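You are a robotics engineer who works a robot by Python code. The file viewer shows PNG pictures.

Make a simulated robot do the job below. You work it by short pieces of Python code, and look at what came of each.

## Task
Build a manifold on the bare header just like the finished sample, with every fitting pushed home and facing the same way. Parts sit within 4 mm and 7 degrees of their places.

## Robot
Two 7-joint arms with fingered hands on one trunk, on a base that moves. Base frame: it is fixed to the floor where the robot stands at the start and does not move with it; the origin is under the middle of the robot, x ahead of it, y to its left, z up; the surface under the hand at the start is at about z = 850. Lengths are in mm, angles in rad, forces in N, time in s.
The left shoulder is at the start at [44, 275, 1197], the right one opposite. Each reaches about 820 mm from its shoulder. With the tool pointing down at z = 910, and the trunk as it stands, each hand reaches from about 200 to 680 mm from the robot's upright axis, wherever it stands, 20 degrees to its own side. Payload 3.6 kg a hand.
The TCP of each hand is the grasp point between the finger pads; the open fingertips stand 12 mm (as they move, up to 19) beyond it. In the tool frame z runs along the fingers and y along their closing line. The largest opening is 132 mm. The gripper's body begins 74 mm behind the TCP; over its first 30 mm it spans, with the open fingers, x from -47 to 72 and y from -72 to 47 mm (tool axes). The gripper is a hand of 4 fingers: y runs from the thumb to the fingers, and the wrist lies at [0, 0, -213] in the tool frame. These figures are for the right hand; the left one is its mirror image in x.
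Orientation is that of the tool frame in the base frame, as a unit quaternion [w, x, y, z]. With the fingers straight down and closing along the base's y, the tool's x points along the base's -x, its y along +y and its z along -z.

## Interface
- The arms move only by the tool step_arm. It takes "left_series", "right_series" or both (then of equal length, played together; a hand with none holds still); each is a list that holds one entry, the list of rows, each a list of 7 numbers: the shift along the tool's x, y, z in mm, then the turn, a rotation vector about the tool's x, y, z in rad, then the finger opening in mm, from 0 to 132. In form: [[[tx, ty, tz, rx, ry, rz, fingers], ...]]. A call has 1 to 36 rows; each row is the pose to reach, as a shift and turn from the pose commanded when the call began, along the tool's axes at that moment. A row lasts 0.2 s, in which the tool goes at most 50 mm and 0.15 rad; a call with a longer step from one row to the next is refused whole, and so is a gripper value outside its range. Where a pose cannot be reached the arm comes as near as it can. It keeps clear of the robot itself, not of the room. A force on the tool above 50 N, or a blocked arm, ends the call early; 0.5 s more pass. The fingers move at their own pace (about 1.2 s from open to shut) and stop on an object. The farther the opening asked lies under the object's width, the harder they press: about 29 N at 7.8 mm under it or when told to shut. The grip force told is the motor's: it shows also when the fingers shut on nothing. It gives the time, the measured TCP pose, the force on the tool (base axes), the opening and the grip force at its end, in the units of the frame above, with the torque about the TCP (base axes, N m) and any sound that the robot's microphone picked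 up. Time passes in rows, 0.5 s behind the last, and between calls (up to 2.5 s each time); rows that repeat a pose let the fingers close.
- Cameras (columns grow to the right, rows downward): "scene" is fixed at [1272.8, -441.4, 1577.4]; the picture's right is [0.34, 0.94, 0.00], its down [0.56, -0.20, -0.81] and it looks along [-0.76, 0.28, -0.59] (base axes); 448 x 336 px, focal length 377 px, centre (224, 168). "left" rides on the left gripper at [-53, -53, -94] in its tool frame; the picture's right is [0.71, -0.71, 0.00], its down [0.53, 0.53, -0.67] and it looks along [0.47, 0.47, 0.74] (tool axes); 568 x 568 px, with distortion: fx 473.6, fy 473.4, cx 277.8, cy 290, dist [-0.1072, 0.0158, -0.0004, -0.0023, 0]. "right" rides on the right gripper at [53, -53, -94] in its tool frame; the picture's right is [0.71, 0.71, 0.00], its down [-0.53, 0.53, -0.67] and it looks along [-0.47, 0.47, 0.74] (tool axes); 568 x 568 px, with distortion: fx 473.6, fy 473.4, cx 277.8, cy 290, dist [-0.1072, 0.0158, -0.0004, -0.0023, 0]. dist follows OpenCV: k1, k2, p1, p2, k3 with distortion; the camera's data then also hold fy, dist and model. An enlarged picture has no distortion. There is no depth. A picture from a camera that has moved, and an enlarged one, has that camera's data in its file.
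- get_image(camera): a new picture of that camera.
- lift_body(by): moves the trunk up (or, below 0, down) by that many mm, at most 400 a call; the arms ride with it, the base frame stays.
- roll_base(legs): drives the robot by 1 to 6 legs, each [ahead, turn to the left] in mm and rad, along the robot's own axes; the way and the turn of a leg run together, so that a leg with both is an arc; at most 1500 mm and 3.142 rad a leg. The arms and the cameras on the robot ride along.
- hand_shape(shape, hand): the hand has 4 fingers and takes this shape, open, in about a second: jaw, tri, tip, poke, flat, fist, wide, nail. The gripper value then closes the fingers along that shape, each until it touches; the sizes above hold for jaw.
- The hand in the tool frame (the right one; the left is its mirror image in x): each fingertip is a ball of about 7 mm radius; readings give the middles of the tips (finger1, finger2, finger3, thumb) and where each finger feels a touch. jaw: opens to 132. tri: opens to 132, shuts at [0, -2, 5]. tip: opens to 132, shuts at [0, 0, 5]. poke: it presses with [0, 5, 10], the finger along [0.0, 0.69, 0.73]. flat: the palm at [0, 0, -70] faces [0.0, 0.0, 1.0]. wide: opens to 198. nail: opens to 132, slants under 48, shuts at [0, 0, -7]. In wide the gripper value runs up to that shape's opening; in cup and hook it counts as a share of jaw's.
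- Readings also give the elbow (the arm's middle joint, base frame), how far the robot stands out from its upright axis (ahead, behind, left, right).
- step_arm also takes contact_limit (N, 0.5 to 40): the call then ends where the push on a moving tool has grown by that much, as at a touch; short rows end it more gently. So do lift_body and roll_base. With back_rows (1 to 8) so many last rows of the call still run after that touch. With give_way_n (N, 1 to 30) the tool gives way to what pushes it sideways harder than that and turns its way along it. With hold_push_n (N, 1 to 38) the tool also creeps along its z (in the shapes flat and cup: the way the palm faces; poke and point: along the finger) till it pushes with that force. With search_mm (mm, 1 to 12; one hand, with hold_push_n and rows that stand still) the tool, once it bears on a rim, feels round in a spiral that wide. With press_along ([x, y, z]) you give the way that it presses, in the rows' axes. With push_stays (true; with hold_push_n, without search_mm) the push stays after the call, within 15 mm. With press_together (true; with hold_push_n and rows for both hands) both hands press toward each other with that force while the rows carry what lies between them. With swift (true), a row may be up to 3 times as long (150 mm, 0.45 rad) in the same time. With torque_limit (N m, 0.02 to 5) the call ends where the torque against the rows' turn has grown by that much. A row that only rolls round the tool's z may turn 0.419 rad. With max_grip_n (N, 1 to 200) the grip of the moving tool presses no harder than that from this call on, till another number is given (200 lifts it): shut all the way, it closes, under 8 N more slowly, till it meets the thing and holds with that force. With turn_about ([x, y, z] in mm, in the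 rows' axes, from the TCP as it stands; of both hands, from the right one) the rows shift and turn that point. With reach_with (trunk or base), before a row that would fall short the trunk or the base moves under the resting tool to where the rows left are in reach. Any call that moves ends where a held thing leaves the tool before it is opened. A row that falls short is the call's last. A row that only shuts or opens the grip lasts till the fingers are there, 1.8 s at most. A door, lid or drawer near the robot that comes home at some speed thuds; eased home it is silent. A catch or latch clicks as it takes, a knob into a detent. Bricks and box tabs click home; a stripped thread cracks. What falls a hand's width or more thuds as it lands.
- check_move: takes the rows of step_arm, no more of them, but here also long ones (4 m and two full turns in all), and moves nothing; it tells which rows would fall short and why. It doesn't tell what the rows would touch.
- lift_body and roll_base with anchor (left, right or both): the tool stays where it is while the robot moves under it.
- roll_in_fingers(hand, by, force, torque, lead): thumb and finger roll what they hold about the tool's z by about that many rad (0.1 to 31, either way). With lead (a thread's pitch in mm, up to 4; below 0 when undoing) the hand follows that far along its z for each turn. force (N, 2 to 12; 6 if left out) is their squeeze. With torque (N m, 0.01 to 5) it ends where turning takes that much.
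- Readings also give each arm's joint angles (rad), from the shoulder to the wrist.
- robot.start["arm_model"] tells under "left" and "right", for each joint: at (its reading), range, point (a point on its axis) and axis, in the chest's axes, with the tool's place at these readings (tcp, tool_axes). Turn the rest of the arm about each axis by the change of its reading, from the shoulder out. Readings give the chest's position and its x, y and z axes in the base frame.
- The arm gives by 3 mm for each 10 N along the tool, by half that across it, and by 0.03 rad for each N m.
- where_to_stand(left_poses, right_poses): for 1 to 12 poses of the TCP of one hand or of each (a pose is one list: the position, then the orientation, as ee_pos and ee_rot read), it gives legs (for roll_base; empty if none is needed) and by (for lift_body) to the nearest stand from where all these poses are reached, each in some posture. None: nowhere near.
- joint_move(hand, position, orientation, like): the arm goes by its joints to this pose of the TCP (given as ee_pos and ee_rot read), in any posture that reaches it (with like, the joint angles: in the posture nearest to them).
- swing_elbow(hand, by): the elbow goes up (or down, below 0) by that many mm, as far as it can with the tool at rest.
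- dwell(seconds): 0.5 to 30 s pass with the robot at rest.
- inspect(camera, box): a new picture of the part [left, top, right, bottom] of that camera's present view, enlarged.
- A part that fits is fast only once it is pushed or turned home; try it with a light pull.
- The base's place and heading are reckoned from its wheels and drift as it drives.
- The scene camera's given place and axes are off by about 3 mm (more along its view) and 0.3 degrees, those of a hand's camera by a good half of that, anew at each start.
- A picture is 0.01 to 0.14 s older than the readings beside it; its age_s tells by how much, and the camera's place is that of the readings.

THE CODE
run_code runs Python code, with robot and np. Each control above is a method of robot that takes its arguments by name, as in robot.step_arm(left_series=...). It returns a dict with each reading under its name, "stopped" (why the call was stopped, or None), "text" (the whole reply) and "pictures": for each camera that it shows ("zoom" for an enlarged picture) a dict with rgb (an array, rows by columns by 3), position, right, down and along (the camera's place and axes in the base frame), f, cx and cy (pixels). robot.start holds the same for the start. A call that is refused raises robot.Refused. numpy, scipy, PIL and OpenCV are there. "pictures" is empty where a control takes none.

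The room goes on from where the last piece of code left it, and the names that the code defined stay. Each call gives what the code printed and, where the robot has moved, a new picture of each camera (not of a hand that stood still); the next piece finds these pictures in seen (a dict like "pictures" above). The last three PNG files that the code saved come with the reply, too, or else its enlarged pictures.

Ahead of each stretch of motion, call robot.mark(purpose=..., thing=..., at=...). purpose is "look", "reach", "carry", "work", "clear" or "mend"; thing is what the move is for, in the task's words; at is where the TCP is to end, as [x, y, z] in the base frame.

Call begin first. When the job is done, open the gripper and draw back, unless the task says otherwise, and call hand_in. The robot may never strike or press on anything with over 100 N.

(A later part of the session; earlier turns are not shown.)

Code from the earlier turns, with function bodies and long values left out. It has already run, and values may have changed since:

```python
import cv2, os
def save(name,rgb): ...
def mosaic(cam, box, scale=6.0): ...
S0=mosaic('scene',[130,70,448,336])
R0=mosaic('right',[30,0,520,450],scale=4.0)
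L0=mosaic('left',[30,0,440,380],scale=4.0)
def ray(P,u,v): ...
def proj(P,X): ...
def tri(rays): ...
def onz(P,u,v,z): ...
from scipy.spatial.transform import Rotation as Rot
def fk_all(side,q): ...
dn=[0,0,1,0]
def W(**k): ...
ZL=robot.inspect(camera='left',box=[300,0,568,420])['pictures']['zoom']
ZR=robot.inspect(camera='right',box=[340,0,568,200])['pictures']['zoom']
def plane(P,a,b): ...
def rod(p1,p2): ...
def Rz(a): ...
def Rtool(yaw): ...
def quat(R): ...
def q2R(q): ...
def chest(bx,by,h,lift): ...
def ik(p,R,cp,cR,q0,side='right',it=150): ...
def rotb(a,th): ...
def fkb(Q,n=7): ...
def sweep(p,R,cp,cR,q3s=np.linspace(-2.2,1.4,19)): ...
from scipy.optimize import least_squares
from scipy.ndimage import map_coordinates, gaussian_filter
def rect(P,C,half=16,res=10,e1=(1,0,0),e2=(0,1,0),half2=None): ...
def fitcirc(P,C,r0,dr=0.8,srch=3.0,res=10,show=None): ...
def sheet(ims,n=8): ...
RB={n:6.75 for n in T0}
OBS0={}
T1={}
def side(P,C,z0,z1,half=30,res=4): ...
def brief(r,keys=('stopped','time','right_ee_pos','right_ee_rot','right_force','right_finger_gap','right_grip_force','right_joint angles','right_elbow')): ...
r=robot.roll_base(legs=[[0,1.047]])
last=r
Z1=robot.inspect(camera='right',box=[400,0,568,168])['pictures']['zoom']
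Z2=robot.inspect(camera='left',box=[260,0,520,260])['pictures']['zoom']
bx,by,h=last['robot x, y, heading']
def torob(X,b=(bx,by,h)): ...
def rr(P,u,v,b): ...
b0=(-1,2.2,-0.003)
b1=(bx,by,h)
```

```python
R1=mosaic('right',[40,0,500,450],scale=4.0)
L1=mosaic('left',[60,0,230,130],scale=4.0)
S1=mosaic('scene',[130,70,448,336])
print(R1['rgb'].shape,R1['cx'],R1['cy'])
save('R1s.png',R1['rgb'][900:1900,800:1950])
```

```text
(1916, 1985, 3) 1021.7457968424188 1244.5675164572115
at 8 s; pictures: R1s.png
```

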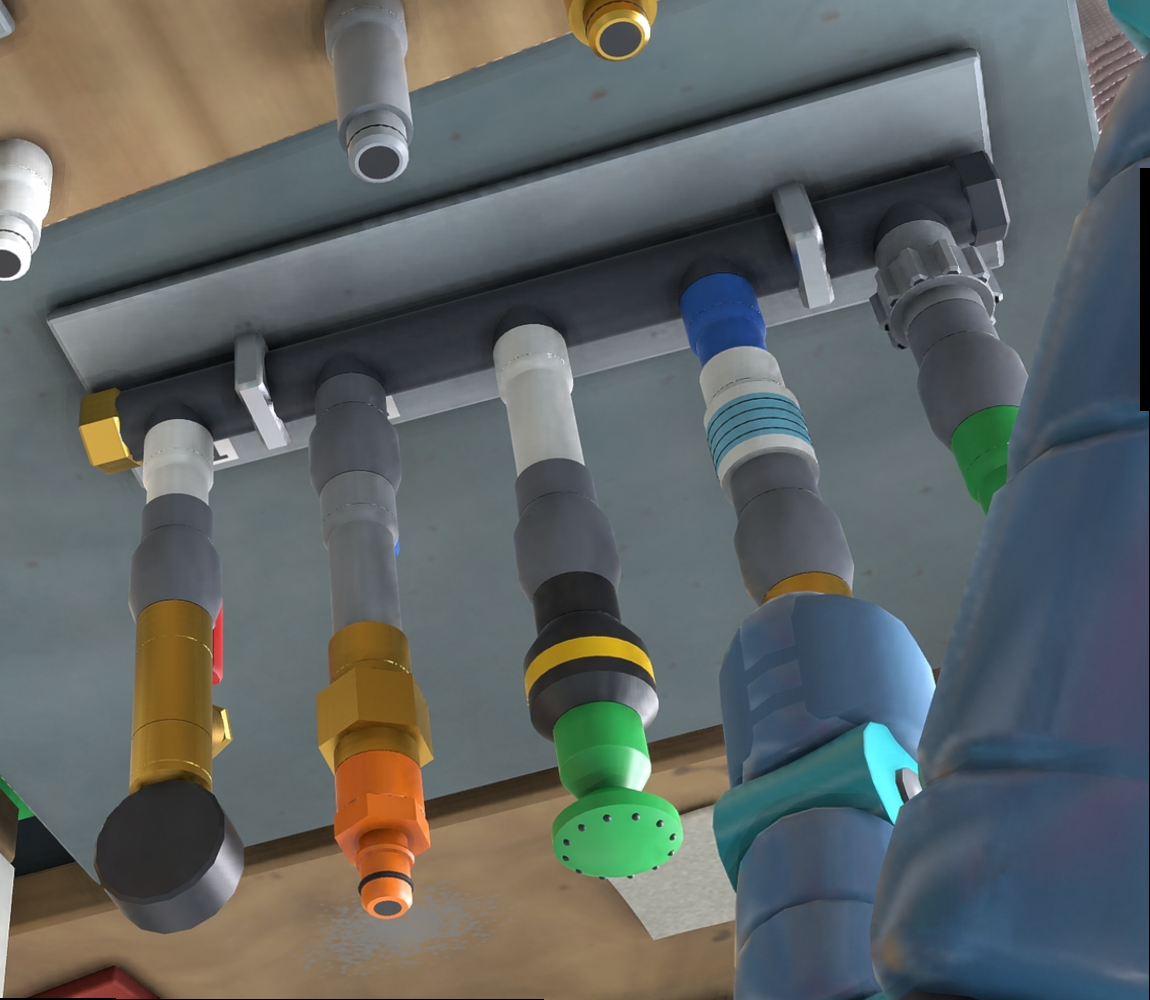

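```python
robot.mark(purpose='mend',thing='base corner touched the foot of the bench: back off, finish the turn',at=[445,218,1360])
r=robot.roll_base(legs=[[-60,0],[0,0.632],[70,0]]); print(r['text']); last=r
```

```text
time: 13.6
left_ee_pos: [163.0, 370.8, 1335.8]
left_ee_rot: [-0.002, -0.51, 0.86, 0.0]
left_force: [-0.1, -0.5, -0.1]
left_ft_torque: [-0.03, 0.01, -0.02]
left_finger_gap: 131.7
left_grip_force: 0.1
left_shape: jaw
left_fingertips: [[-72.3, 0.0, 4.9], [-0.1, 72.6, 5.3], [73.5, 0.4, 5.3], [-0.2, -73.3, 5.4]]
left_joint angles: [1.801, 0.555, -1.026, 1.471, -1.299, 1.887, -0.195]
left_elbow: [-105.9, 419.6, 1452.3]
right_ee_pos: [448.7, 194.5, 1357.7]
right_ee_rot: [-0.002, -0.51, 0.86, -0.002]
right_force: [0.1, 0.7, -0.2]
right_ft_torque: [-0.03, 0.04, 0.0]
right_finger_gap: 132.0
right_grip_force: 0.0
right_shape: jaw
right_fingertips: [[72.0, 0.1, 5.6], [0.3, 72.0, 4.9], [-72.3, -0.1, 4.8], [0.6, -73.3, 5.7]]
right_joint angles: [1.573, 1.232, -0.86, 1.785, -1.189, 2.014, 2.599]
right_elbow: [551.5, -43.0, 1439.0]
trunk travel left (down, up): [-609.0, 67.0]
robot x, y, heading: [-3.1, -17.7, 1.073]
stands out: [501.0, 259.0, 369.0, 569.0]
chest position: [-1.0, -15.1, 1331.0]
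chest axes: [[0.4802, 0.8772, -0.0035], [-0.8772, 0.4802, -0.0001], [0.0016, 0.0031, 1.0]]
stops so far: 2
stopped in leg 3: the robot was blocked (base on something outside, ahead, 0.04 m up); the commanded pose is now the measured one
at 14 s; pictures: scene, right, left
```

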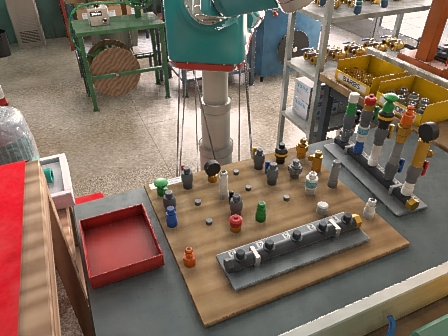

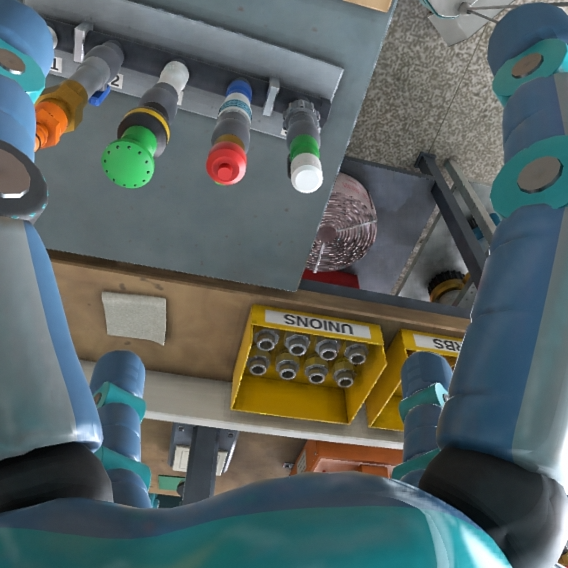

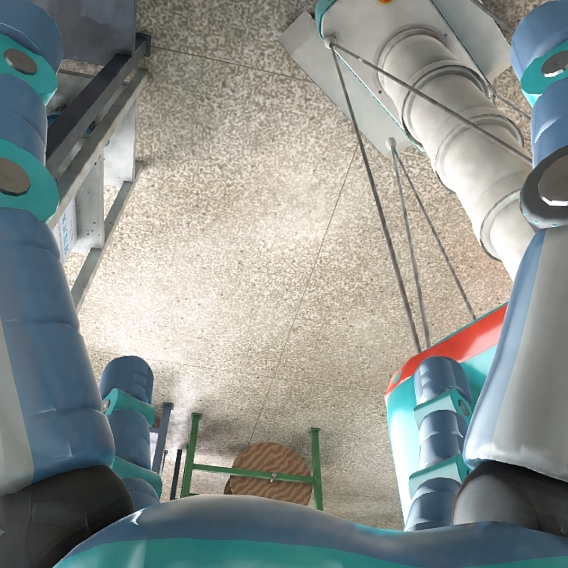

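```python
R2=mosaic('right',[30,0,400,220],scale=4.0)
save('R2.png',R2['rgb'])
def pose(r=None):
    r=r or last; return np.array(r['right_ee_pos'],float), q2R(r['right_ee_rot'])
def blend(pts,rad):
    pts=[np.array(p,float) for p in pts]; out=[pts[0]]
    for i in range(1,len(pts)-1):
        a,b,c=pts[i-1],pts[i],pts[i+1]; la,lc=np.linalg.norm(a-b),np.linalg.norm(c-b)
        r=rad[i-1] if hasattr(rad,'__len__') else rad
        ra=min(r,la*(0.95 if i==1 else 0.5)); rc=min(r,lc*(0.95 if i==len(pts)-2 else 0.5))
        p0=b+(a-b)/max(la,1e-9)*ra; p2=b+(c-b)/max(lc,1e-9)*rc
        for t in np.linspace(0,1,15): out.append((1-t)**2*p0+2*t*(1-t)*b+t*t*p2)
    out.append(pts[-1]); return np.array(out)
def plan(pts,R1,gap,rad=40,vmax=42,v0=8,v1=6,acc=11,turn=(0.1,0.9),gap0=None,gapw=(0,0.6),start=None):
    p0,R0_=start or pose()
    P=blend([p0]+list(pts),rad); s=np.r_[0,np.cumsum(np.linalg.norm(np.diff(P,axis=0),axis=1))]; L=max(s[-1],1e-6)
    ss=np.linspace(0,L,400); v=np.minimum(vmax,np.minimum(np.sqrt(v0**2*.5+2*acc*ss),np.sqrt(v1**2*.5+2*acc*0.7*(L-ss))))
    t=np.r_[0,np.cumsum(np.diff(ss)/((v[1:]+v[:-1])/2))]; n=max(1,int(np.ceil(t[-1])))
    rv=Rot.from_matrix(R0_.T@R1).as_rotvec()
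    while True:
        si=np.interp(np.linspace(0,t[-1],n+1)[1:],t,ss); u=np.clip((si/L-turn[0])/(turn[1]-turn[0]),0,1); u=u*u*(3-2*u)
        if np.abs(np.diff(np.r_[0,u])).max()*np.linalg.norm(rv)<0.14: break
        n+=1
    X=np.stack([np.interp(si,s,P[:,k]) for k in range(3)],1)
    g=np.full(n,float(gap)) if gap0 is None else gap0+(gap-gap0)*np.clip((si/L-gapw[0])/(gapw[1]-gapw[0]),0,1)
    return [[*map(float,R0_.T@(X[i]-p0)),*map(float,rv*u[i]),float(g[i])] for i in range(n)]
YAW=np.radians(48.6); RT=Rtool(YAW)
def chk(rows):
    t=robot.check_move(right_series=[rows])['text']; return '\n'.join(l for l in t.split('\n') if 'fingertips' not in l)
def longrows(pts,R=None,gap=60):
    p0,R0_=pose(); rv=Rot.from_matrix(R0_.T@(RT if R is None else R)).as_rotvec()
    return [[*map(float,R0_.T@(np.array(p)-p0)),*map(float,rv),gap] for p in pts]
print(chk(longrows([(690,120,1060),(698,186,960),(698,186,900),(698,186,990),(725,89,990),(725,89,944),(725,89,1020),(476,4,990),(476,4,905),(476,4,1010),(730,14,1010),(730,14,950),(730,14,1020),(486,-156,1010),(486,-156,925),(486,-156,1030),(735,-60,1030)])))
print(chk(longrows([(600,0,1100),(545,-324,980),(545,-324,900),(545,-324,1000),(740,-135,1000),(470,82,980),(470,82,895),(470,82,990),(744,-210,990),(744,-210,940)])))
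```

```text
every row is in reach
right hand would fall short: row 3 (row 3: joint 3 at its end (1 is at the shoulder); short by 37.0 mm and 0.0 rad; another posture of the arm reaches the last pose; with reach_with the robot looks for a place from which the rows are in reach)
at 14 s; pictures: scene, R2.png
```

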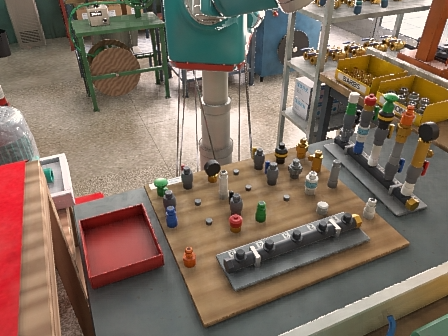

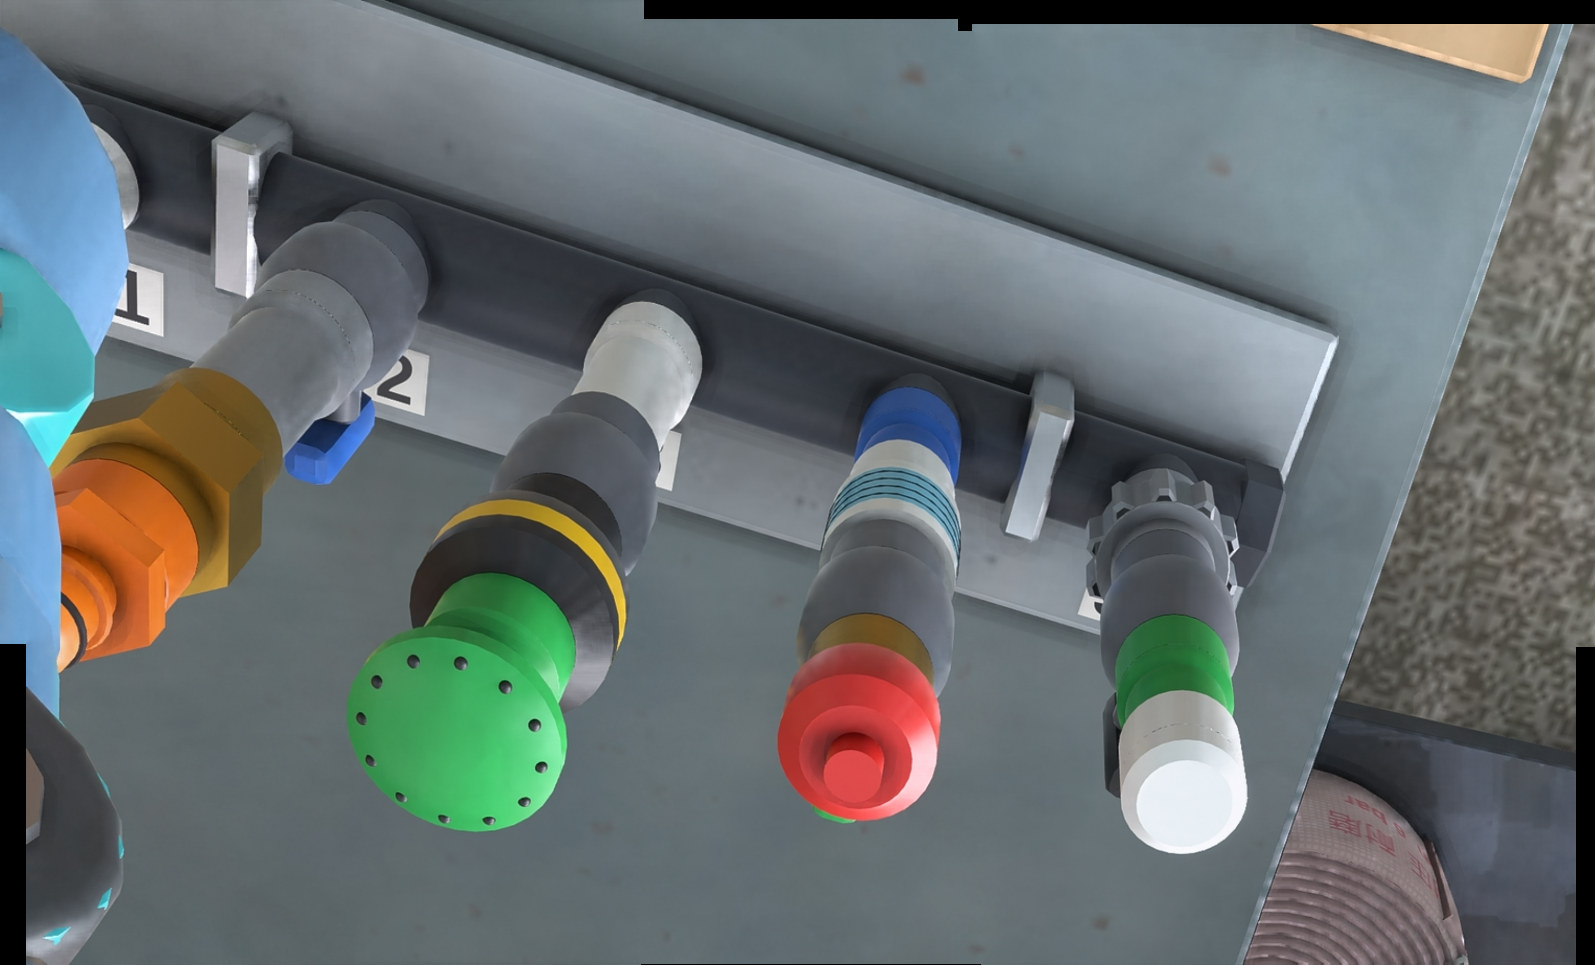

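```python
# sample tops in scene mosaic (offset 1100,60), R1 (offset 800,900), R2
sS={'cap':(247,84),'vent':(353,89),'orange':(588,156)}
g={}
g['cap']=tri([ray(S0,1100+247,60+84),ray(R2,1183,803)])
g['vent']=tri([ray(S0,1100+353,60+89),ray(R2,852,775)])
g['orange']=tri([ray(S0,1100+588,60+156),ray(R1,800+388,900+907)])
g['plate']=tri([ray(S0,1100+62,60+394),ray(R2,1335,338)])
g['plateR1']=tri([ray(S0,1100+62,60+394),ray(R1,800+977,900+53)])
g['plateL0']=tri([ray(S0,1100+62,60+394),ray(L0,668,1020)])
for a,b in g.items(): print(a,b[0].round(1),np.round(b[1],1))
print('board corner R2',onz(R2,1527,78,861),'L0',onz(L0,930,900,861))
print('R1 plate edge',onz(R1,800+977,900+53,855),onz(R1,800+50,900+318,855))
print('R2 plate edge',onz(R2,1335,338,855),onz(R2,365,2,855))
sh=[]
for n in ['wshort','glong','filter','strainer','check','reg','union','vblue','vyellow','green','cap','p1','p2','p3','p4']:
    X,r_,e=fitcirc(R1,T1[n],RB[n],dr=0.1,srch=7,show=sh); print(n,(X-T1[n]).round(1)[:2],round(r_,2),round(e,2))
save('fit.png',sheet(sh,8))
```

```text
cap [ 384.8  317.8 1063.7] [0.4 0.4]
vent [ 460.   316.8 1093.9] [1.6 1.6]
orange [ 607.8  317.3 1127.6] [0.8 0.8]
plate [345.7 265.8 858.6] [1.6 1.6]
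plateR1 [342.3 269.9 855.2] [0.6 0.6]
plateL0 [338.3 272.2 852. ] [1.2 1.2]
board corner R2 [319.9806486  187.89163361 861.        ] L0 [316.84414386 188.67430905 861.        ]
R1 plate edge [342.21403598 269.31343571 855.        ] [719.42294037 262.39815666 855.        ]
R2 plate edge [343.98721734 265.34938828 855.        ] [622.99167412 259.18382489 855.        ]
wshort [-0.9 -3.4] 6.6 0.04
glong [ 1.1 -3.3] 6.69 0.01
filter [ 2.3 -3.6] 6.66 0.01
strainer [ 2.1 -0.9] 6.72 0.01
check [3.2 0. ] 6.74 0.05
reg [0.1 2.8] 7.19 0.23
union [ 1.  -0.5] 6.72 0.01
vblue [-1.6 -1.5] 6.73 0.0
vyellow [0.5 0.5] 6.74 0.01
green [-2.2 -2.3] 6.71 0.01
cap [-1.4 -2.8] 10.96 0.04
p1 [-1.6 -3.5] 6.73 0.0
p2 [-1.9 -2.8] 6.73 0.01
p3 [-2.2 -2.9] 6.73 0.01
p4 [-2.6 -2.8] 6.74 0.01
at 14 s; pictures: fit.png
```

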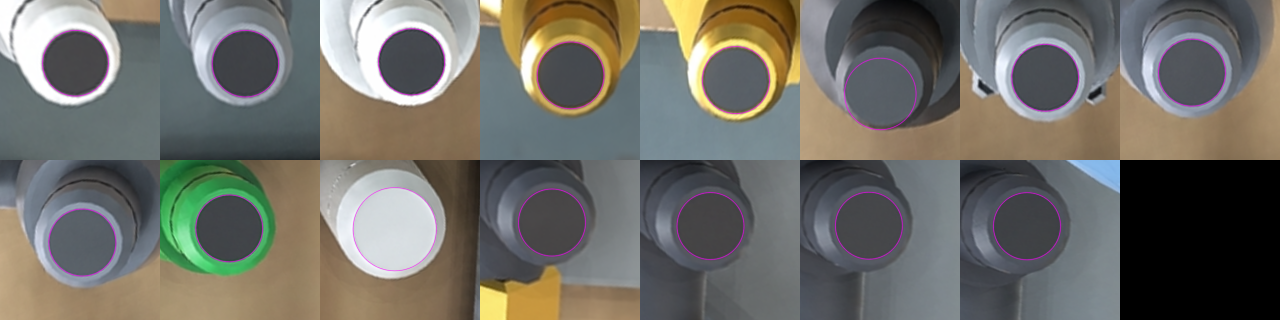

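```python
def go(rows,check=True,**kw):
    global last
    if check:
        t=chk(rows)
        if 'every row is in reach' not in t: raise RuntimeError(t)
    last=robot.step_arm(right_series=[rows],**kw); return last
def show(r=None):
    r=r or last; p,R=pose(r)
    print('t',r['time'],'pos',p,'rot err',(Rot.from_matrix(R@RT.T).as_rotvec()*57.3).round(2),'F',r['right_force'],'T',r['right_ft_torque'],'gap',r['right_finger_gap'],'grip',r['right_grip_force'],'q',r['right_joint angles'],'elbow',r['right_elbow'],'stopped',r['stopped'])
    extra=[l for l in r['text'].split('\n') if not l.startswith(('left_','right_ee','right_force:','right_ft','right_finger_gap','right_grip','right_shape','right_joint','right_elbow','time','trunk','robot x','stands','chest','stops so far','at '))]
    print('   ',' | '.join(extra))
robot.mark(purpose='reach',thing='short white coupler',at=[697,183,900])
go(plan([(690,175,1080),(697,183,960)],RT,54,rad=100,gap0=132,turn=(0,0.7))); show()
```

```text
t 17.8 pos [695.3 181.4 962.3] rot err [ 0.26 -0.01 -0.19] F [0.8, 0.0, -0.3] T [-0.02, -0.02, -0.03] gap 53.5 grip 0.0 q [0.993, 1.115, -1.299, 1.038, -1.513, 1.185, 1.897] elbow [559.8, -58.3, 1284.2] stopped None
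    right_fingertips: [[34.0, 0.7, 4.8], [-0.3, 34.2, 5.6], [-34.6, 0.3, 4.8], [0.4, -33.0, 5.2]] | right joints allow a turn about the tool's z of: [1.047, -4.887]
at 18 s; pictures: scene, right
```

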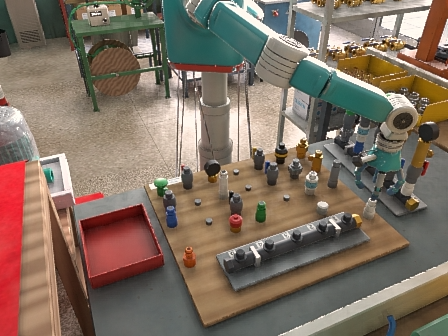

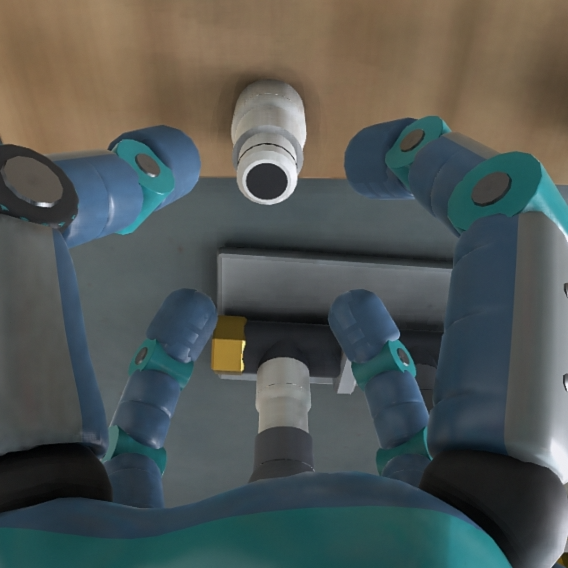

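```python
def cam_now(cam='right'):
    return last['pictures'].get(cam) or robot.get_image(camera=cam)['pictures'][cam]
def projd(P,X):
    d=np.asarray(X,float)-P['position']; z=d@P['along']; x=d@P['right']/z; y=d@P['down']/z
    if 'dist' in P:
        k1,k2,p1,p2,k3=P['dist']; r2=x*x+y*y; f=1+k1*r2+k2*r2*r2
        x,y=x*f+2*p1*x*y+p2*(r2+2*x*x),y*f+p1*(r2+2*y*y)+2*p2*x*y
    return np.array([P['cx']+P['f']*x,P['cy']+P['f']*y]),z
def zoomat(C,mm=18,cam='right'):
    P=cam_now(cam); uv,z=projd(P,C); H,Wd=P['rgb'].shape[:2]
    hw=max(mm*P['f']/z,Wd/12); hh=hw*H/Wd
    l=int(np.clip(uv[0]-hw,0,Wd-2*hw)); t=int(np.clip(uv[1]-hh,0,H-2*hh))
    return robot.inspect(camera=cam,box=[l,t,l+int(2*hw),t+int(2*hh)])['pictures']['zoom']
def look(C,r0=6.73,srch=4,cam='right',sh=None):
    Z=zoomat(C,cam=cam); X,r,e=fitcirc(Z,C,r0,dr=0.2,srch=srch,show=sh)
    Xs=Z['position']+(X-Z['position'])*r0/r
    return X,r,e,Xs,Z
sh=[]
X,r_,e,Xs,Z=look([697,183,919],sh=sh); print(X.round(2),r_,e,Xs.round(2))
p,R=pose(); print(R.T@(Z['position']-p), R.T@Z['along'],R.T@Z['right'])
Zs=zoomat([697,183,945],60,cam='scene')
save('a.png',np.hstack([cv2.resize(Zs['rgb'],(757,568)),Z['rgb']]))
```

```text
[698.33 180.18 919.  ] 6.643029175151505 0.003246174488559017 [698.32 181.17 917.24]
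[ 54.03082956 -53.45184353 -91.63929223] [-0.47011103  0.4728508   0.74527359] [7.09468838e-01 7.04709159e-01 4.35251623e-04]
at 18 s; pictures: a.png
```

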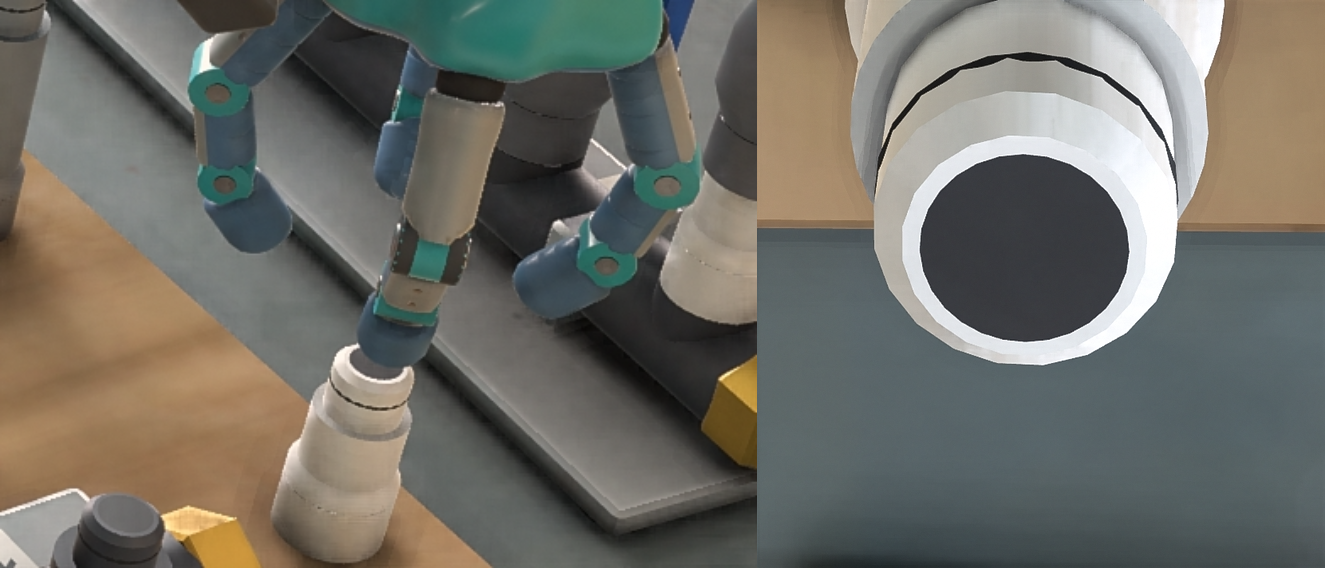

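```python
g=robot.get_image(camera='right'); print(g.keys()); print(g['text'])
P=robot.start['pictures']['right']; p,R=pose(robot.start)
CT=R.T@(P['position']-p); CR=R.T@np.stack([P['right'],P['down'],P['along']],1); print(CT,CR)
P=g['pictures']['right']; Rc=np.stack([P['right'],P['down'],P['along']],1); Rn=Rc@CR.T; print(P['position']-Rn@CT, Rot.from_matrix(Rn@RT.T).as_rotvec()*57.3)
for Q in (R1,R2): print(Q['position'])
```

```text
dict_keys(['stopped', 'text', 'taken', 'pictures'])
taken
[ 52.68759962 -52.31240038 -93.7996248 ] [[ 0.70739717 -0.5242626  -0.4740872 ]
 [ 0.70689717  0.5273374   0.4715128 ]
 [ 0.00282859 -0.66869653  0.74359783]]
[694.82682212 179.38498786 959.93900476] [ 0.10092452  0.11674114 -0.01454858]
[ 464.8 -197.5 1454.2]
[ 470.7  121.5 1451.5]
at 18 s; pictures: none, as the robot has not moved
```

```python
print(last['text'][-420:])
r=robot.dwell(seconds=0.5); print(r['text'][-900:])
P=robot.get_image(camera='right')['pictures']['right']; p,R=pose(r); print(P['position'],R.T@(P['position']-p), R.T@np.stack([P['right'],P['down'],P['along']],1))
```

```text
0.993, 1.115, -1.299, 1.038, -1.513, 1.185, 1.897]
right_elbow: [559.8, -58.3, 1284.2]
right joints allow a turn about the tool's z of: [1.047, -4.887]
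trunk travel left (down, up): [-609.0, 67.0]
robot x, y, heading: [-3.2, -17.9, 1.073]
stands out: [573.0, 260.0, 368.0, 584.0]
chest position: [-1.1, -17.1, 1326.8]
chest axes: [[0.4802, 0.8771, -0.0022], [-0.8771, 0.4802, 0.0], [0.0011, 0.0019, 1.0]]
stops so far: 2
72.3, 0.0, 4.9], [-0.1, 72.6, 5.3], [73.5, 0.4, 5.3], [-0.2, -73.3, 5.4]]
left_joint angles: [1.808, 0.553, -1.025, 1.461, -1.295, 1.892, -0.201]
left_elbow: [-103.4, 422.3, 1449.4]
right_ee_pos: [695.3, 181.4, 962.4]
right_ee_rot: [0.001, -0.41, 0.912, 0.002]
right_force: [0.9, -0.6, -0.5]
right_mean force: [-0.11, 0.35, -0.14]
right_ft_torque: [0.02, -0.02, 0.01]
right_finger_gap: 53.5
right_grip_force: 0.1
right_shape: jaw
right_fingertips: [[34.0, 0.7, 4.8], [-0.3, 34.2, 5.6], [-34.6, 0.3, 4.8], [0.4, -33.0, 5.2]]
right_joint angles: [0.995, 1.115, -1.299, 1.038, -1.513, 1.187, 1.897]
right_elbow: [559.8, -58.3, 1284.2]
trunk travel left (down, up): [-604.0, 72.0]
robot x, y, heading: [-3.2, -17.9, 1.073]
stands out: [573.0, 260.0, 368.0, 584.0]
chest position: [-1.1, -17.1, 1326.8]
chest axes: [[0.4803, 0.8771, -0.0022], [-0.8771, 0.4803, 0.0], [0.0011, 0.0019, 1.0]]
stops so far: 2
[ 699.4  105.1 1053.7] [ 54.03082956 -53.45184353 -91.63929223] [[ 7.09468145e-01 -5.25072936e-01 -4.70044651e-01]
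 [ 7.04709725e-01  5.28898113e-01  4.72925599e-01]
 [ 2.35253623e-04 -6.66691591e-01  7.45273570e-01]]
at 18 s; pictures: scene
```

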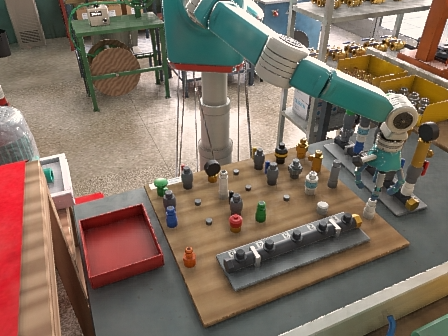

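```python
c42,s42=np.cos(np.radians(42)),np.sin(np.radians(42)); q_=np.sqrt(.5)
CR=np.array([[q_,q_,0],[-q_*c42,q_*c42,-s42],[-q_*s42,q_*s42,c42]]).T
CT=np.array([53.,-53.,-93.8])
def rel(dv,gap,**kw):
    p0,R0_=pose(); return plan([p0+np.array(dv,float)],R0_,gap,**kw)
def hold(rows,gap,n=1): return rows+[rows[-1][:6]+[float(gap)] for _ in range(n)]
rows=rel((2.2,0.7,-62.5),42,gap0=54,vmax=25)
rows=hold(rows,0)
go(rows); show()
```

```text
t 21.0 pos [699.1 181.2 900.7] rot err [ 0.26 -0.01 -0.19] F [0.2, -0.6, 0.5] T [-0.01, -0.01, 0.02] gap 19.3 grip 29.5 q [0.93, 0.97, -1.302, 0.82, -1.51, 1.105, 1.791] elbow [548.6, -34.4, 1243.2] stopped None
    right_fingertips: [[16.6, 0.0, 5.1], [-0.2, 16.1, 5.0], [-15.1, 0.1, 5.0], [-0.1, -15.5, 4.9]] | right_touch: [[13.2, -0.5, 5.4], [0.2, 13.1, 5.4], [-11.7, 0.0, 4.9], [0.2, -10.3, 5.6]] | right joints allow a turn about the tool's z of: [1.222, -4.712]
at 21 s; pictures: scene, right
```

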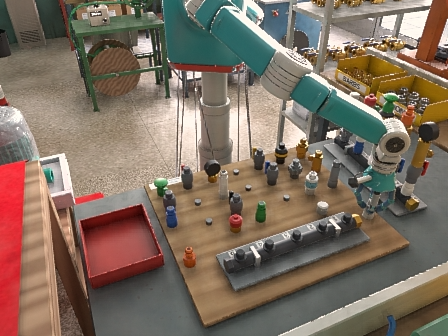

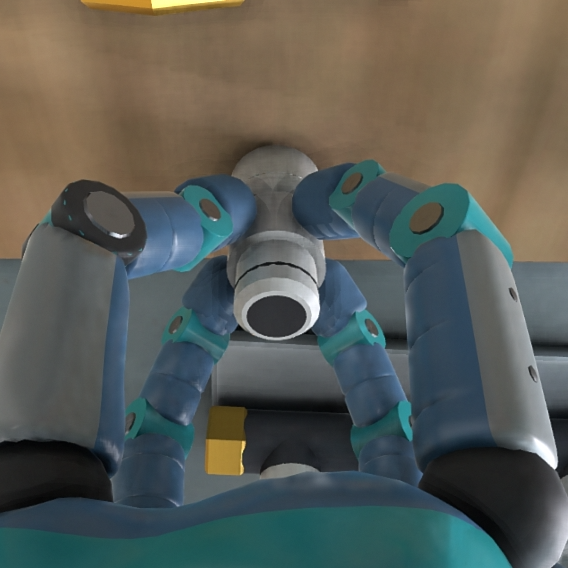

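```python
def toolcam(Z):
    # same picture, with the camera placed in a frame that rides on the tool: origin TCP, axes as the base's at the nominal yaw
    Q=dict(Z); M=RT@CR; Q.update(position=RT@CT,right=M[:,0],down=M[:,1],along=M[:,2]); return Q
def zoomT(Ct,mm=18):
    P=toolcam(cam_now()); uv,z=projd(P,Ct); hw=max(mm*P['f']/z,48)
    l=int(np.clip(uv[0]-hw,0,568-2*hw)); t=int(np.clip(uv[1]-hw,0,568-2*hw))
    return toolcam(robot.inspect(camera='right',box=[l,t,l+int(2*hw),t+int(2*hw)])['pictures']['zoom'])
def lookT(Ct,r0=6.73,srch=4,sh=None):
    Z=zoomT(Ct,mm=r0+srch+6); X,r,e=fitcirc(Z,Ct,r0,dr=0.3,srch=srch,show=sh)
    Xs=Z['position']+(X-Z['position'])*r0/r
    X,r,e=fitcirc(Z,Xs,r0,dr=0.1,srch=0.6); Xs=Z['position']+(X-Z['position'])*r0/r
    return Xs,e
print(lookT([0,0,19]))
robot.mark(purpose='carry',thing='short white coupler to port 1',at=[726,84,945])
p,R=pose()
go(plan([p+[0,0,78],(725.8,84.3,982),(725.8,84.3,968)],RT,0,rad=[50,30],v0=6,acc=8)); show()
```

```text
(array([ 0.2347593 ,  1.1111934 , 18.51422096]), 0.004796931641331437)
t 23.3 pos [724.5  85.4 967.1] rot err [ 0.26 -0.01 -0.19] F [0.6, 1.2, -1.4] T [-0.01, 0.0, -0.01] gap 20.3 grip 28.8 q [0.855, 1.347, -1.267, 1.196, -1.447, 1.117, 1.792] elbow [574.9, -125.9, 1304.2] stopped None
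    right_fingertips: [[15.8, 0.3, 3.7], [-0.2, 16.1, 5.0], [-15.6, -1.5, 3.8], [-0.8, -14.2, 4.5]] | right_touch: [[12.8, -1.1, 4.7], [0.3, 12.7, 5.0], [-12.3, 0.5, 3.9], [0.0, -11.0, 3.9]] | right joints allow a turn about the tool's z of: [1.222, -4.712]
at 23 s; pictures: scene, right, 212_zoom.png
```

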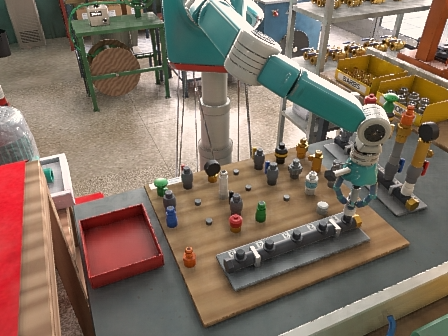

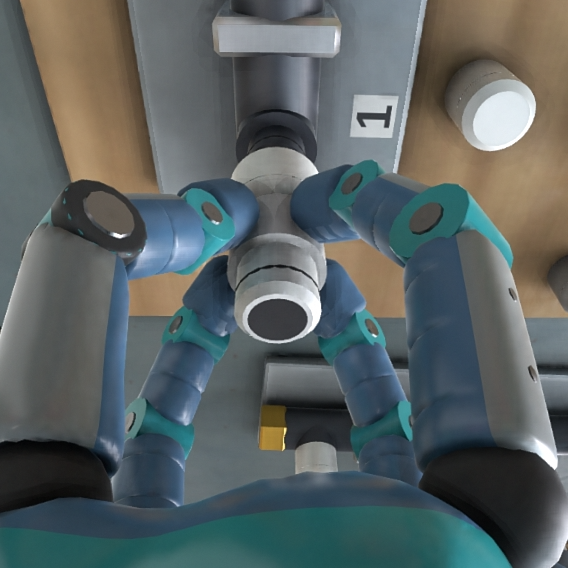

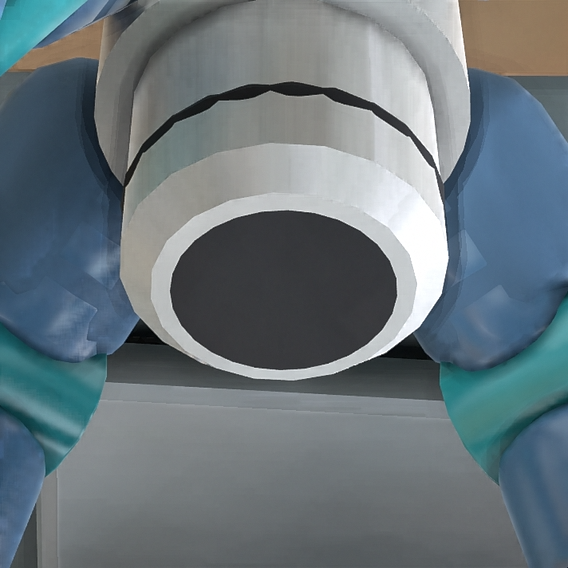

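```python
top,e=lookT([0,1,18.5]); print(top,e)
Z=zoomT([0,0,-50],mm=24)
Zs=zoomat([726,88,945],40,cam='scene')
def circ(P,C,r,col,im,sc=1):
    th=np.linspace(0,2*np.pi,48,endpoint=False); uv=proj(P,np.array(C,float)+r*np.stack([np.cos(th),np.sin(th),0*th],1))*sc
    for u in uv: cv2.circle(im,(int(u[0]*16),int(u[1]*16)),14,col,-1,cv2.LINE_AA,4)
im=Z['rgb'].copy(); circ(Z,top-[0,0,58],14.3,(255,0,0),im); circ(Z,[top[0],top[1],-63],14.3,(0,255,0),im)
save('a.png',np.hstack([cv2.resize(Zs['rgb'],(757,568),interpolation=cv2.INTER_CUBIC),im]))
```

```text
[1.00921499e-02 1.07442614e+00 1.95577105e+01] 0.0018110147093177709
at 23 s; pictures: a.png
```

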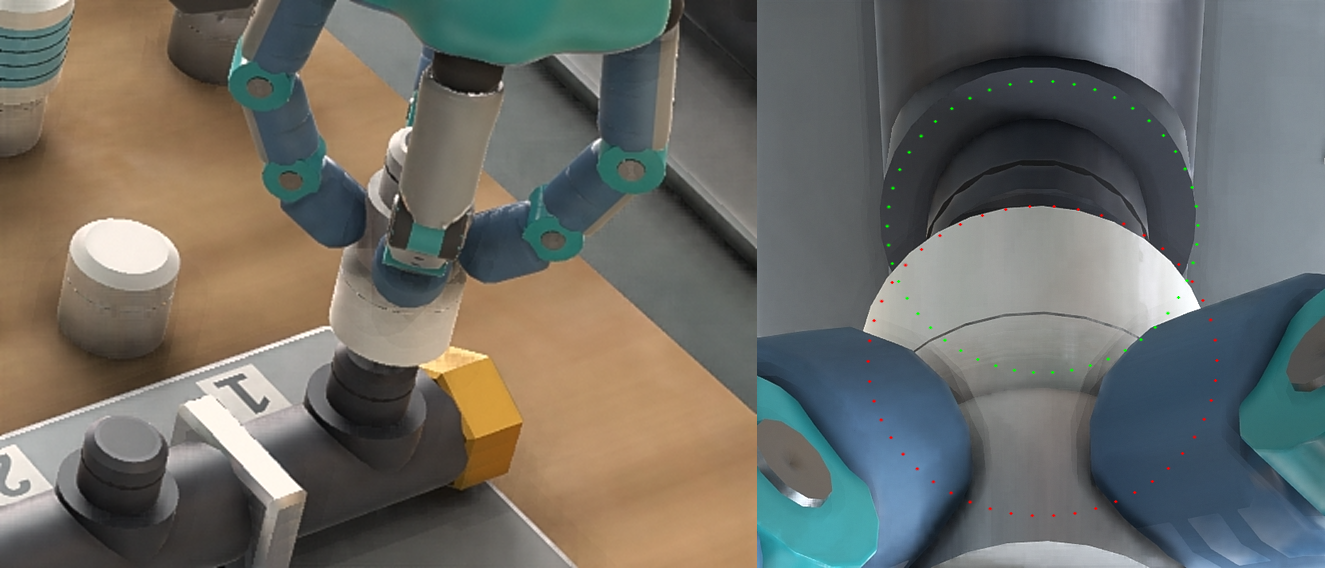

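```python
def fitarc(P,C,r,span=75,srch=3.0,res=10,show=None,mask=None,freer=False):
    half=int(r+srch+3); im=rect(P,C,half,res); g=gaussian_filter(np.sqrt(im.astype(float)+5),(1.2,1.2,0))
    gy,gx=np.gradient(g,axis=(0,1)); d=P['position'][:2]-np.array(C[:2]); a0=np.arctan2(d[1],d[0])
    sp=span if hasattr(span,'__len__') else (-span,span)
    th=a0+np.radians(np.linspace(sp[0],sp[1],60)); c,s=np.cos(th),np.sin(th)
    o=np.arange(-srch,srch+.01,0.1)
    x=np.rint((half+o[None,:,None]+r*c+0*o[:,None,None])*res).astype(int); y=np.rint((half+o[:,None,None]+r*s+0*o[None,:,None])*res).astype(int)
    v=np.linalg.norm(gx[y,x]*c[:,None]+gy[y,x]*s[:,None],axis=-1); sc=np.sqrt(v).mean(-1)
    i,j=np.unravel_index(sc.argmax(),sc.shape); x0,y0=o[j],o[i]; rf=r
    for it in range(2):
        rr=rf+np.arange(-.4,.41,.05); x=(half+x0+rr[None]*c[:,None])*res; y=(half+y0+rr[None]*s[:,None])*res
        v=np.sqrt(sum((map_coordinates(gx[...,k],[y,x],order=1)*c[:,None]+map_coordinates(gy[...,k],[y,x],order=1)*s[:,None])**2 for k in range(3)))
        re=rr[v.argmax(1)]; px=x0+re*c; py=y0+re*s
        f=least_squares(lambda p:np.r_[np.hypot(px-p[0],py-p[1])-p[2],(p[2]-r)*(0.001 if freer else 100)],[x0,y0,rf],loss='soft_l1',f_scale=0.08); x0,y0,rf=f.x
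    if show is not None:
        v=im.copy()
        for a,b in zip(x0+rf*c[::2],y0+rf*s[::2]): cv2.circle(v,(int((half+a)*res),int((half+b)*res)),2,(255,0,255),-1)
        show.append(cv2.resize(v,(260,260),interpolation=cv2.INTER_AREA))
    X=np.array(C,float)+[x0,y0,0]
    return (X,rf) if freer else X
sh=[]
print(fitarc(Z,top-[0,0,58],14.3,span=70,show=sh,freer=True))
print(fitarc(Z,[top[0],top[1]-1,-63],14.3,span=85,show=sh,freer=True,srch=2))
print(fitarc(Zs,[725.9,90,930],14.3,span=80,show=sh,freer=True,srch=4))
print(fitarc(Zs,[725.9,89.3,905.3],14.3,span=100,show=sh,freer=True))
print(fitarc(S0,[725.9,89.3,905.3],14.3,span=100,show=sh,freer=True), onz(S0,*OBS0['S','p1'],921.3))
save('a.png',sheet(sh,5))
```

```text
(array([  0.53346207,   1.26280575, -38.44228946]), np.float64(14.446356376105914))
(array([ 5.22696564e-01,  4.03543338e-02, -6.30000000e+01]), np.float64(14.46941742911812))
(array([725.57798883,  91.26056257, 930.        ]), np.float64(14.323957944401673))
(array([725.12554045,  90.44185691, 905.3       ]), np.float64(14.54110910007321))
(array([725.25429223,  90.41952545, 905.3       ]), np.float64(14.492863678972846)) [725.07243447  90.69369744 921.3       ]
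at 23 s; pictures: a.png
```

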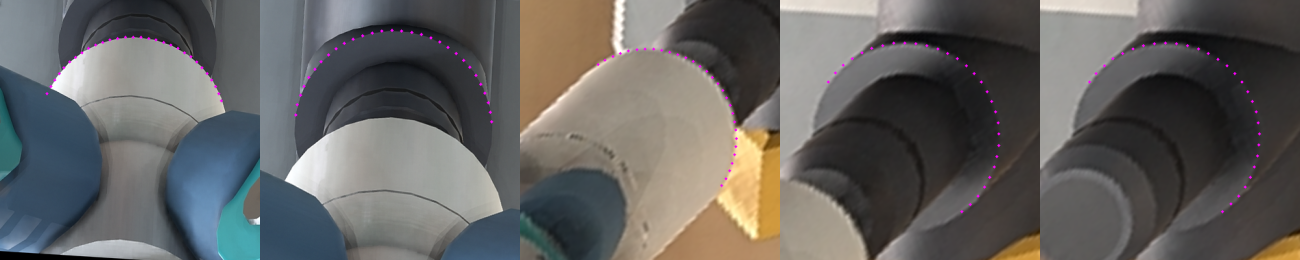

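```python
robot.mark(purpose='work',thing='push the short white coupler home on port 1',at=[725,84,942])
p,R=pose(); hov=p.copy()
rows=plan([p+[0,-1.1,-4],p+[0,-1.1,-29]],R,0,rad=2,vmax=5,v0=4,v1=4)
go(rows,contact_limit=15); show(); print(pose()[0]-hov); print(lookT([0,1,19.5]))
```

```text
t 25.1 pos [724.7  83.4 944.1] rot err [-0.06 -0.15  0.17] F [-0.1, -0.7, 8.1] T [0.0, 0.03, 0.0] gap 20.4 grip 29.1 q [0.829, 1.295, -1.274, 1.131, -1.452, 1.086, 1.761] elbow [571.1, -124.0, 1288.5] stopped None
    right_fingertips: [[15.8, 0.3, 3.7], [0.9, 15.7, 3.8], [-15.6, -1.5, 3.8], [-0.8, -14.2, 4.5]] | right_touch: [[12.4, -0.3, 4.2], [-0.1, 12.7, 4.0], [-11.3, 0.3, 3.8], [0.4, -11.2, 4.0]] | right joints allow a turn about the tool's z of: [1.222, -4.712] | heard: snap
[  0.2  -2.  -23. ]
(array([ 0.35155727,  1.16832041, 20.09625146]), 0.0009418367827405127)
at 25 s; pictures: scene, right, 225_zoom.png
```

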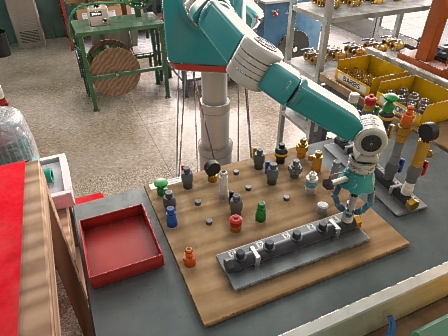

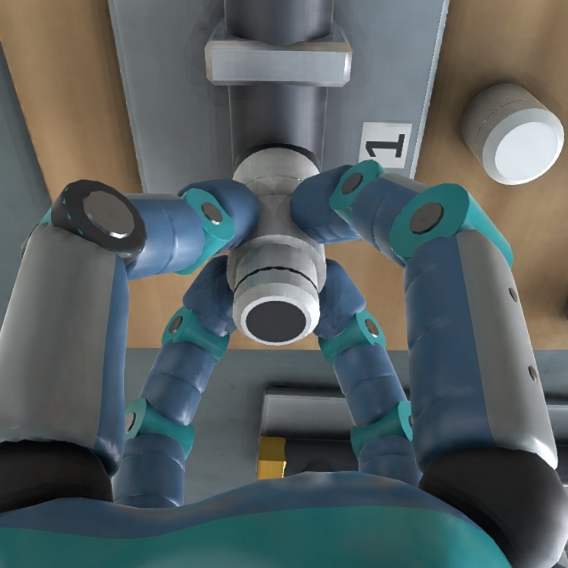

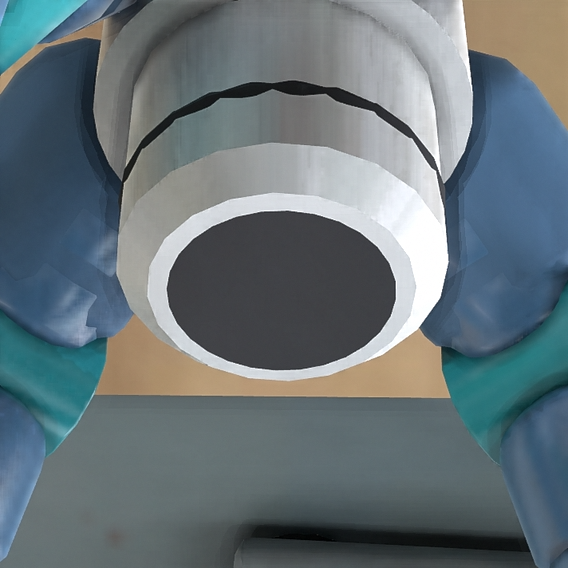

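```python
print(last['text'][-200:])
Zs=zoomat([726,88,915],30,cam='scene'); Z=zoomT([0,0,-38],mm=20)
print(fitarc(Zs,[725.2,90.4,905.3],14.5,span=80,freer=True))
save('a.png',np.hstack([cv2.resize(Zs['rgb'],(757,568),interpolation=cv2.INTER_CUBIC),Z['rgb']]))
```

```text
.073]
stands out: [498.0, 261.0, 369.0, 653.0]
chest position: [-2.2, -17.9, 1327.8]
chest axes: [[0.4803, 0.8771, -0.0014], [-0.8771, 0.4803, -0.0007], [0.0, 0.0016, 1.0]]
heard: snap
stops so far: 2
(array([724.89233265,  90.86662803, 905.3       ]), np.float64(14.532925103242976))
at 25 s; pictures: a.png
```

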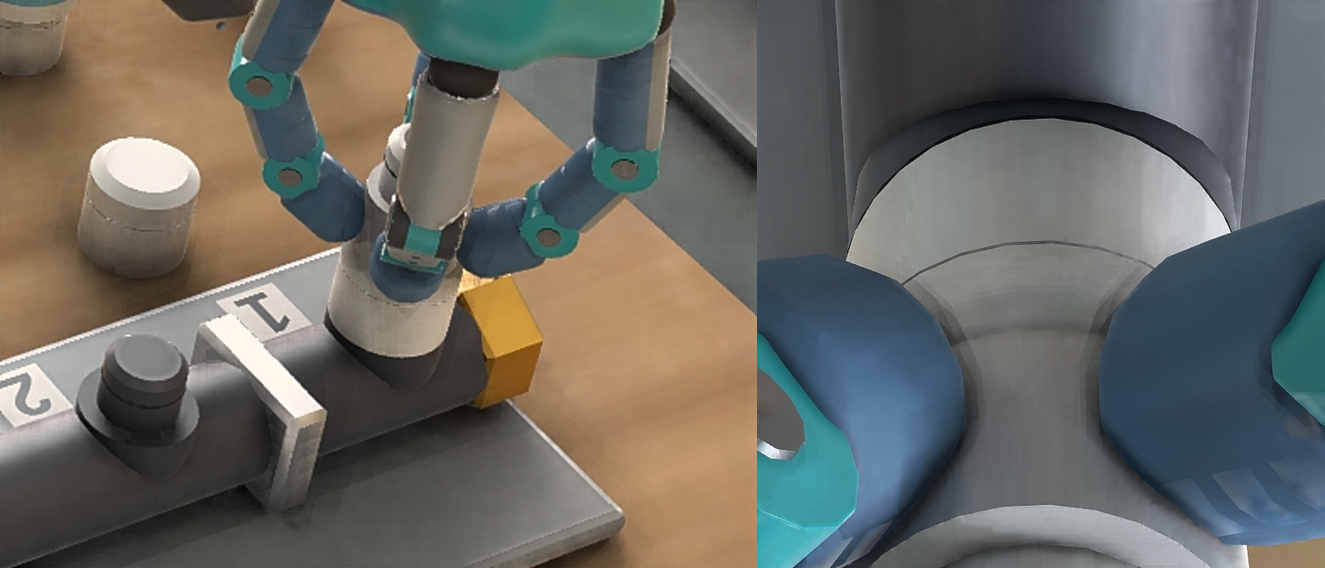

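```python
k=2119/2016
HR={'vgreen':(697,289),'vred':(1305,230),'vblack':(1022,999),'vblue':(1668,1127)}
HS={'vgreen':(155,262),'vred':(261,122),'vblack':(549,281),'vblue':(766,101),'vyellow':(690,16)}
for n in HR:
    X,e=tri([ray(R0,HR[n][0]*k,HR[n][1]*k),ray(S0,HS[n][0]+60,HS[n][1]+450)]); print(n,(X-T1[n]).round(1),np.round(e,1))
ims=[]
def topview(P,C,dz,half=36,res=4):
    im=rect(P,np.array(C)+[0,0,dz],half,res,(0,-1,0),(-1,0,0)).copy()   # up = +x, right = -y
    c=half*res
    for a in (-10,0,10):
        t=np.radians(183.6+a); cv2.line(im,(c,c),(int(c-np.sin(t)*c),int(c-np.cos(t)*c)),(255,0,255) if a==0 else (255,255,255),1,cv2.LINE_AA)
    return im
for n in HR: ims.append(topview(R0,onz(R0,*OBS0['R',n],932),-10))
ims.append(topview(L0,onz(L0,*OBS0['L','vyellow'],932),-10))
for n in ('vblue','vyellow'):
    X,_,_=fitcirc(R1,[T1[n][0],T1[n][1],932],6.73,dr=0.1,srch=4); ims.append(topview(R1,X,-10))
save('a.png',sheet(ims,4))
```

```text
vgreen [-32.7  -1.7 -13.8] [0.5 0.5]
vred [-32.8  -1.5 -13.9] [0.1 0.1]
vblack [-32.9  -2.1 -14.1] [0.7 0.7]
vblue [-32.7  -2.7 -13.8] [0. 0.]
at 25 s; pictures: a.png
```

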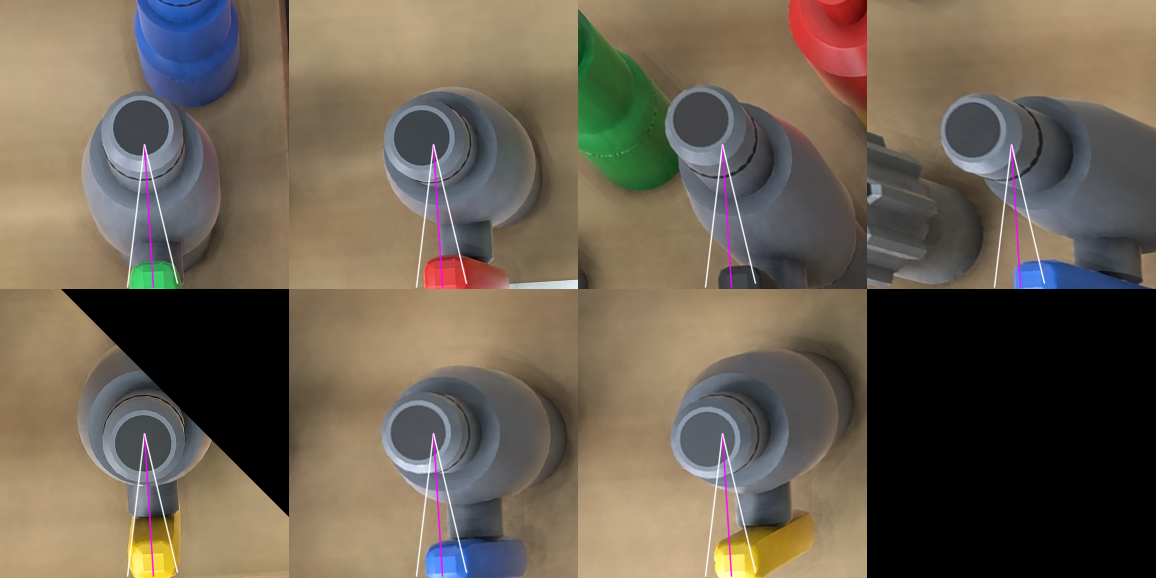

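```python
a=onz(S0,1100+247,60+84,1064.5); b=onz(S0,1100+588,60+156,1126.5); print(a,b,np.linalg.norm((b-a)[:2]))
u=(b-a); u[2]=0; u/=np.linalg.norm(u); ang=np.degrees(np.arctan2(u[1],u[0])); print(ang)
im=S0['rgb'].copy()
for i,zt in zip((4,3,2,1,0),(1008,966,1040,1061,1011)):
    C=a+u*75*i; C[2]=zt
    for da,col in ((-10,(255,255,255)),(0,(255,0,255)),(10,(255,255,255))):
        t=np.radians(ang+90+da); q=proj(S0,C+[33*np.cos(t),33*np.sin(t),-14]); cv2.circle(im,(int(q[0]),int(q[1])),2,col,-1)
    circ(S0,C-[0,0,16],14.5,(0,255,255),im)
save('a.png',cv2.resize(im[150:700,1250:1900],None,fx=1.6,fy=1.6,interpolation=cv2.INTER_CUBIC))
SAMP=[a+u*75*i for i in (4,3,2,1,0)]
```

```text
[ 386.24388842  317.06673477 1064.5       ] [ 605.11756758  320.85162259 1126.5       ] 218.90640193563013
0.9906923790022272
at 25 s; pictures: a.png
```

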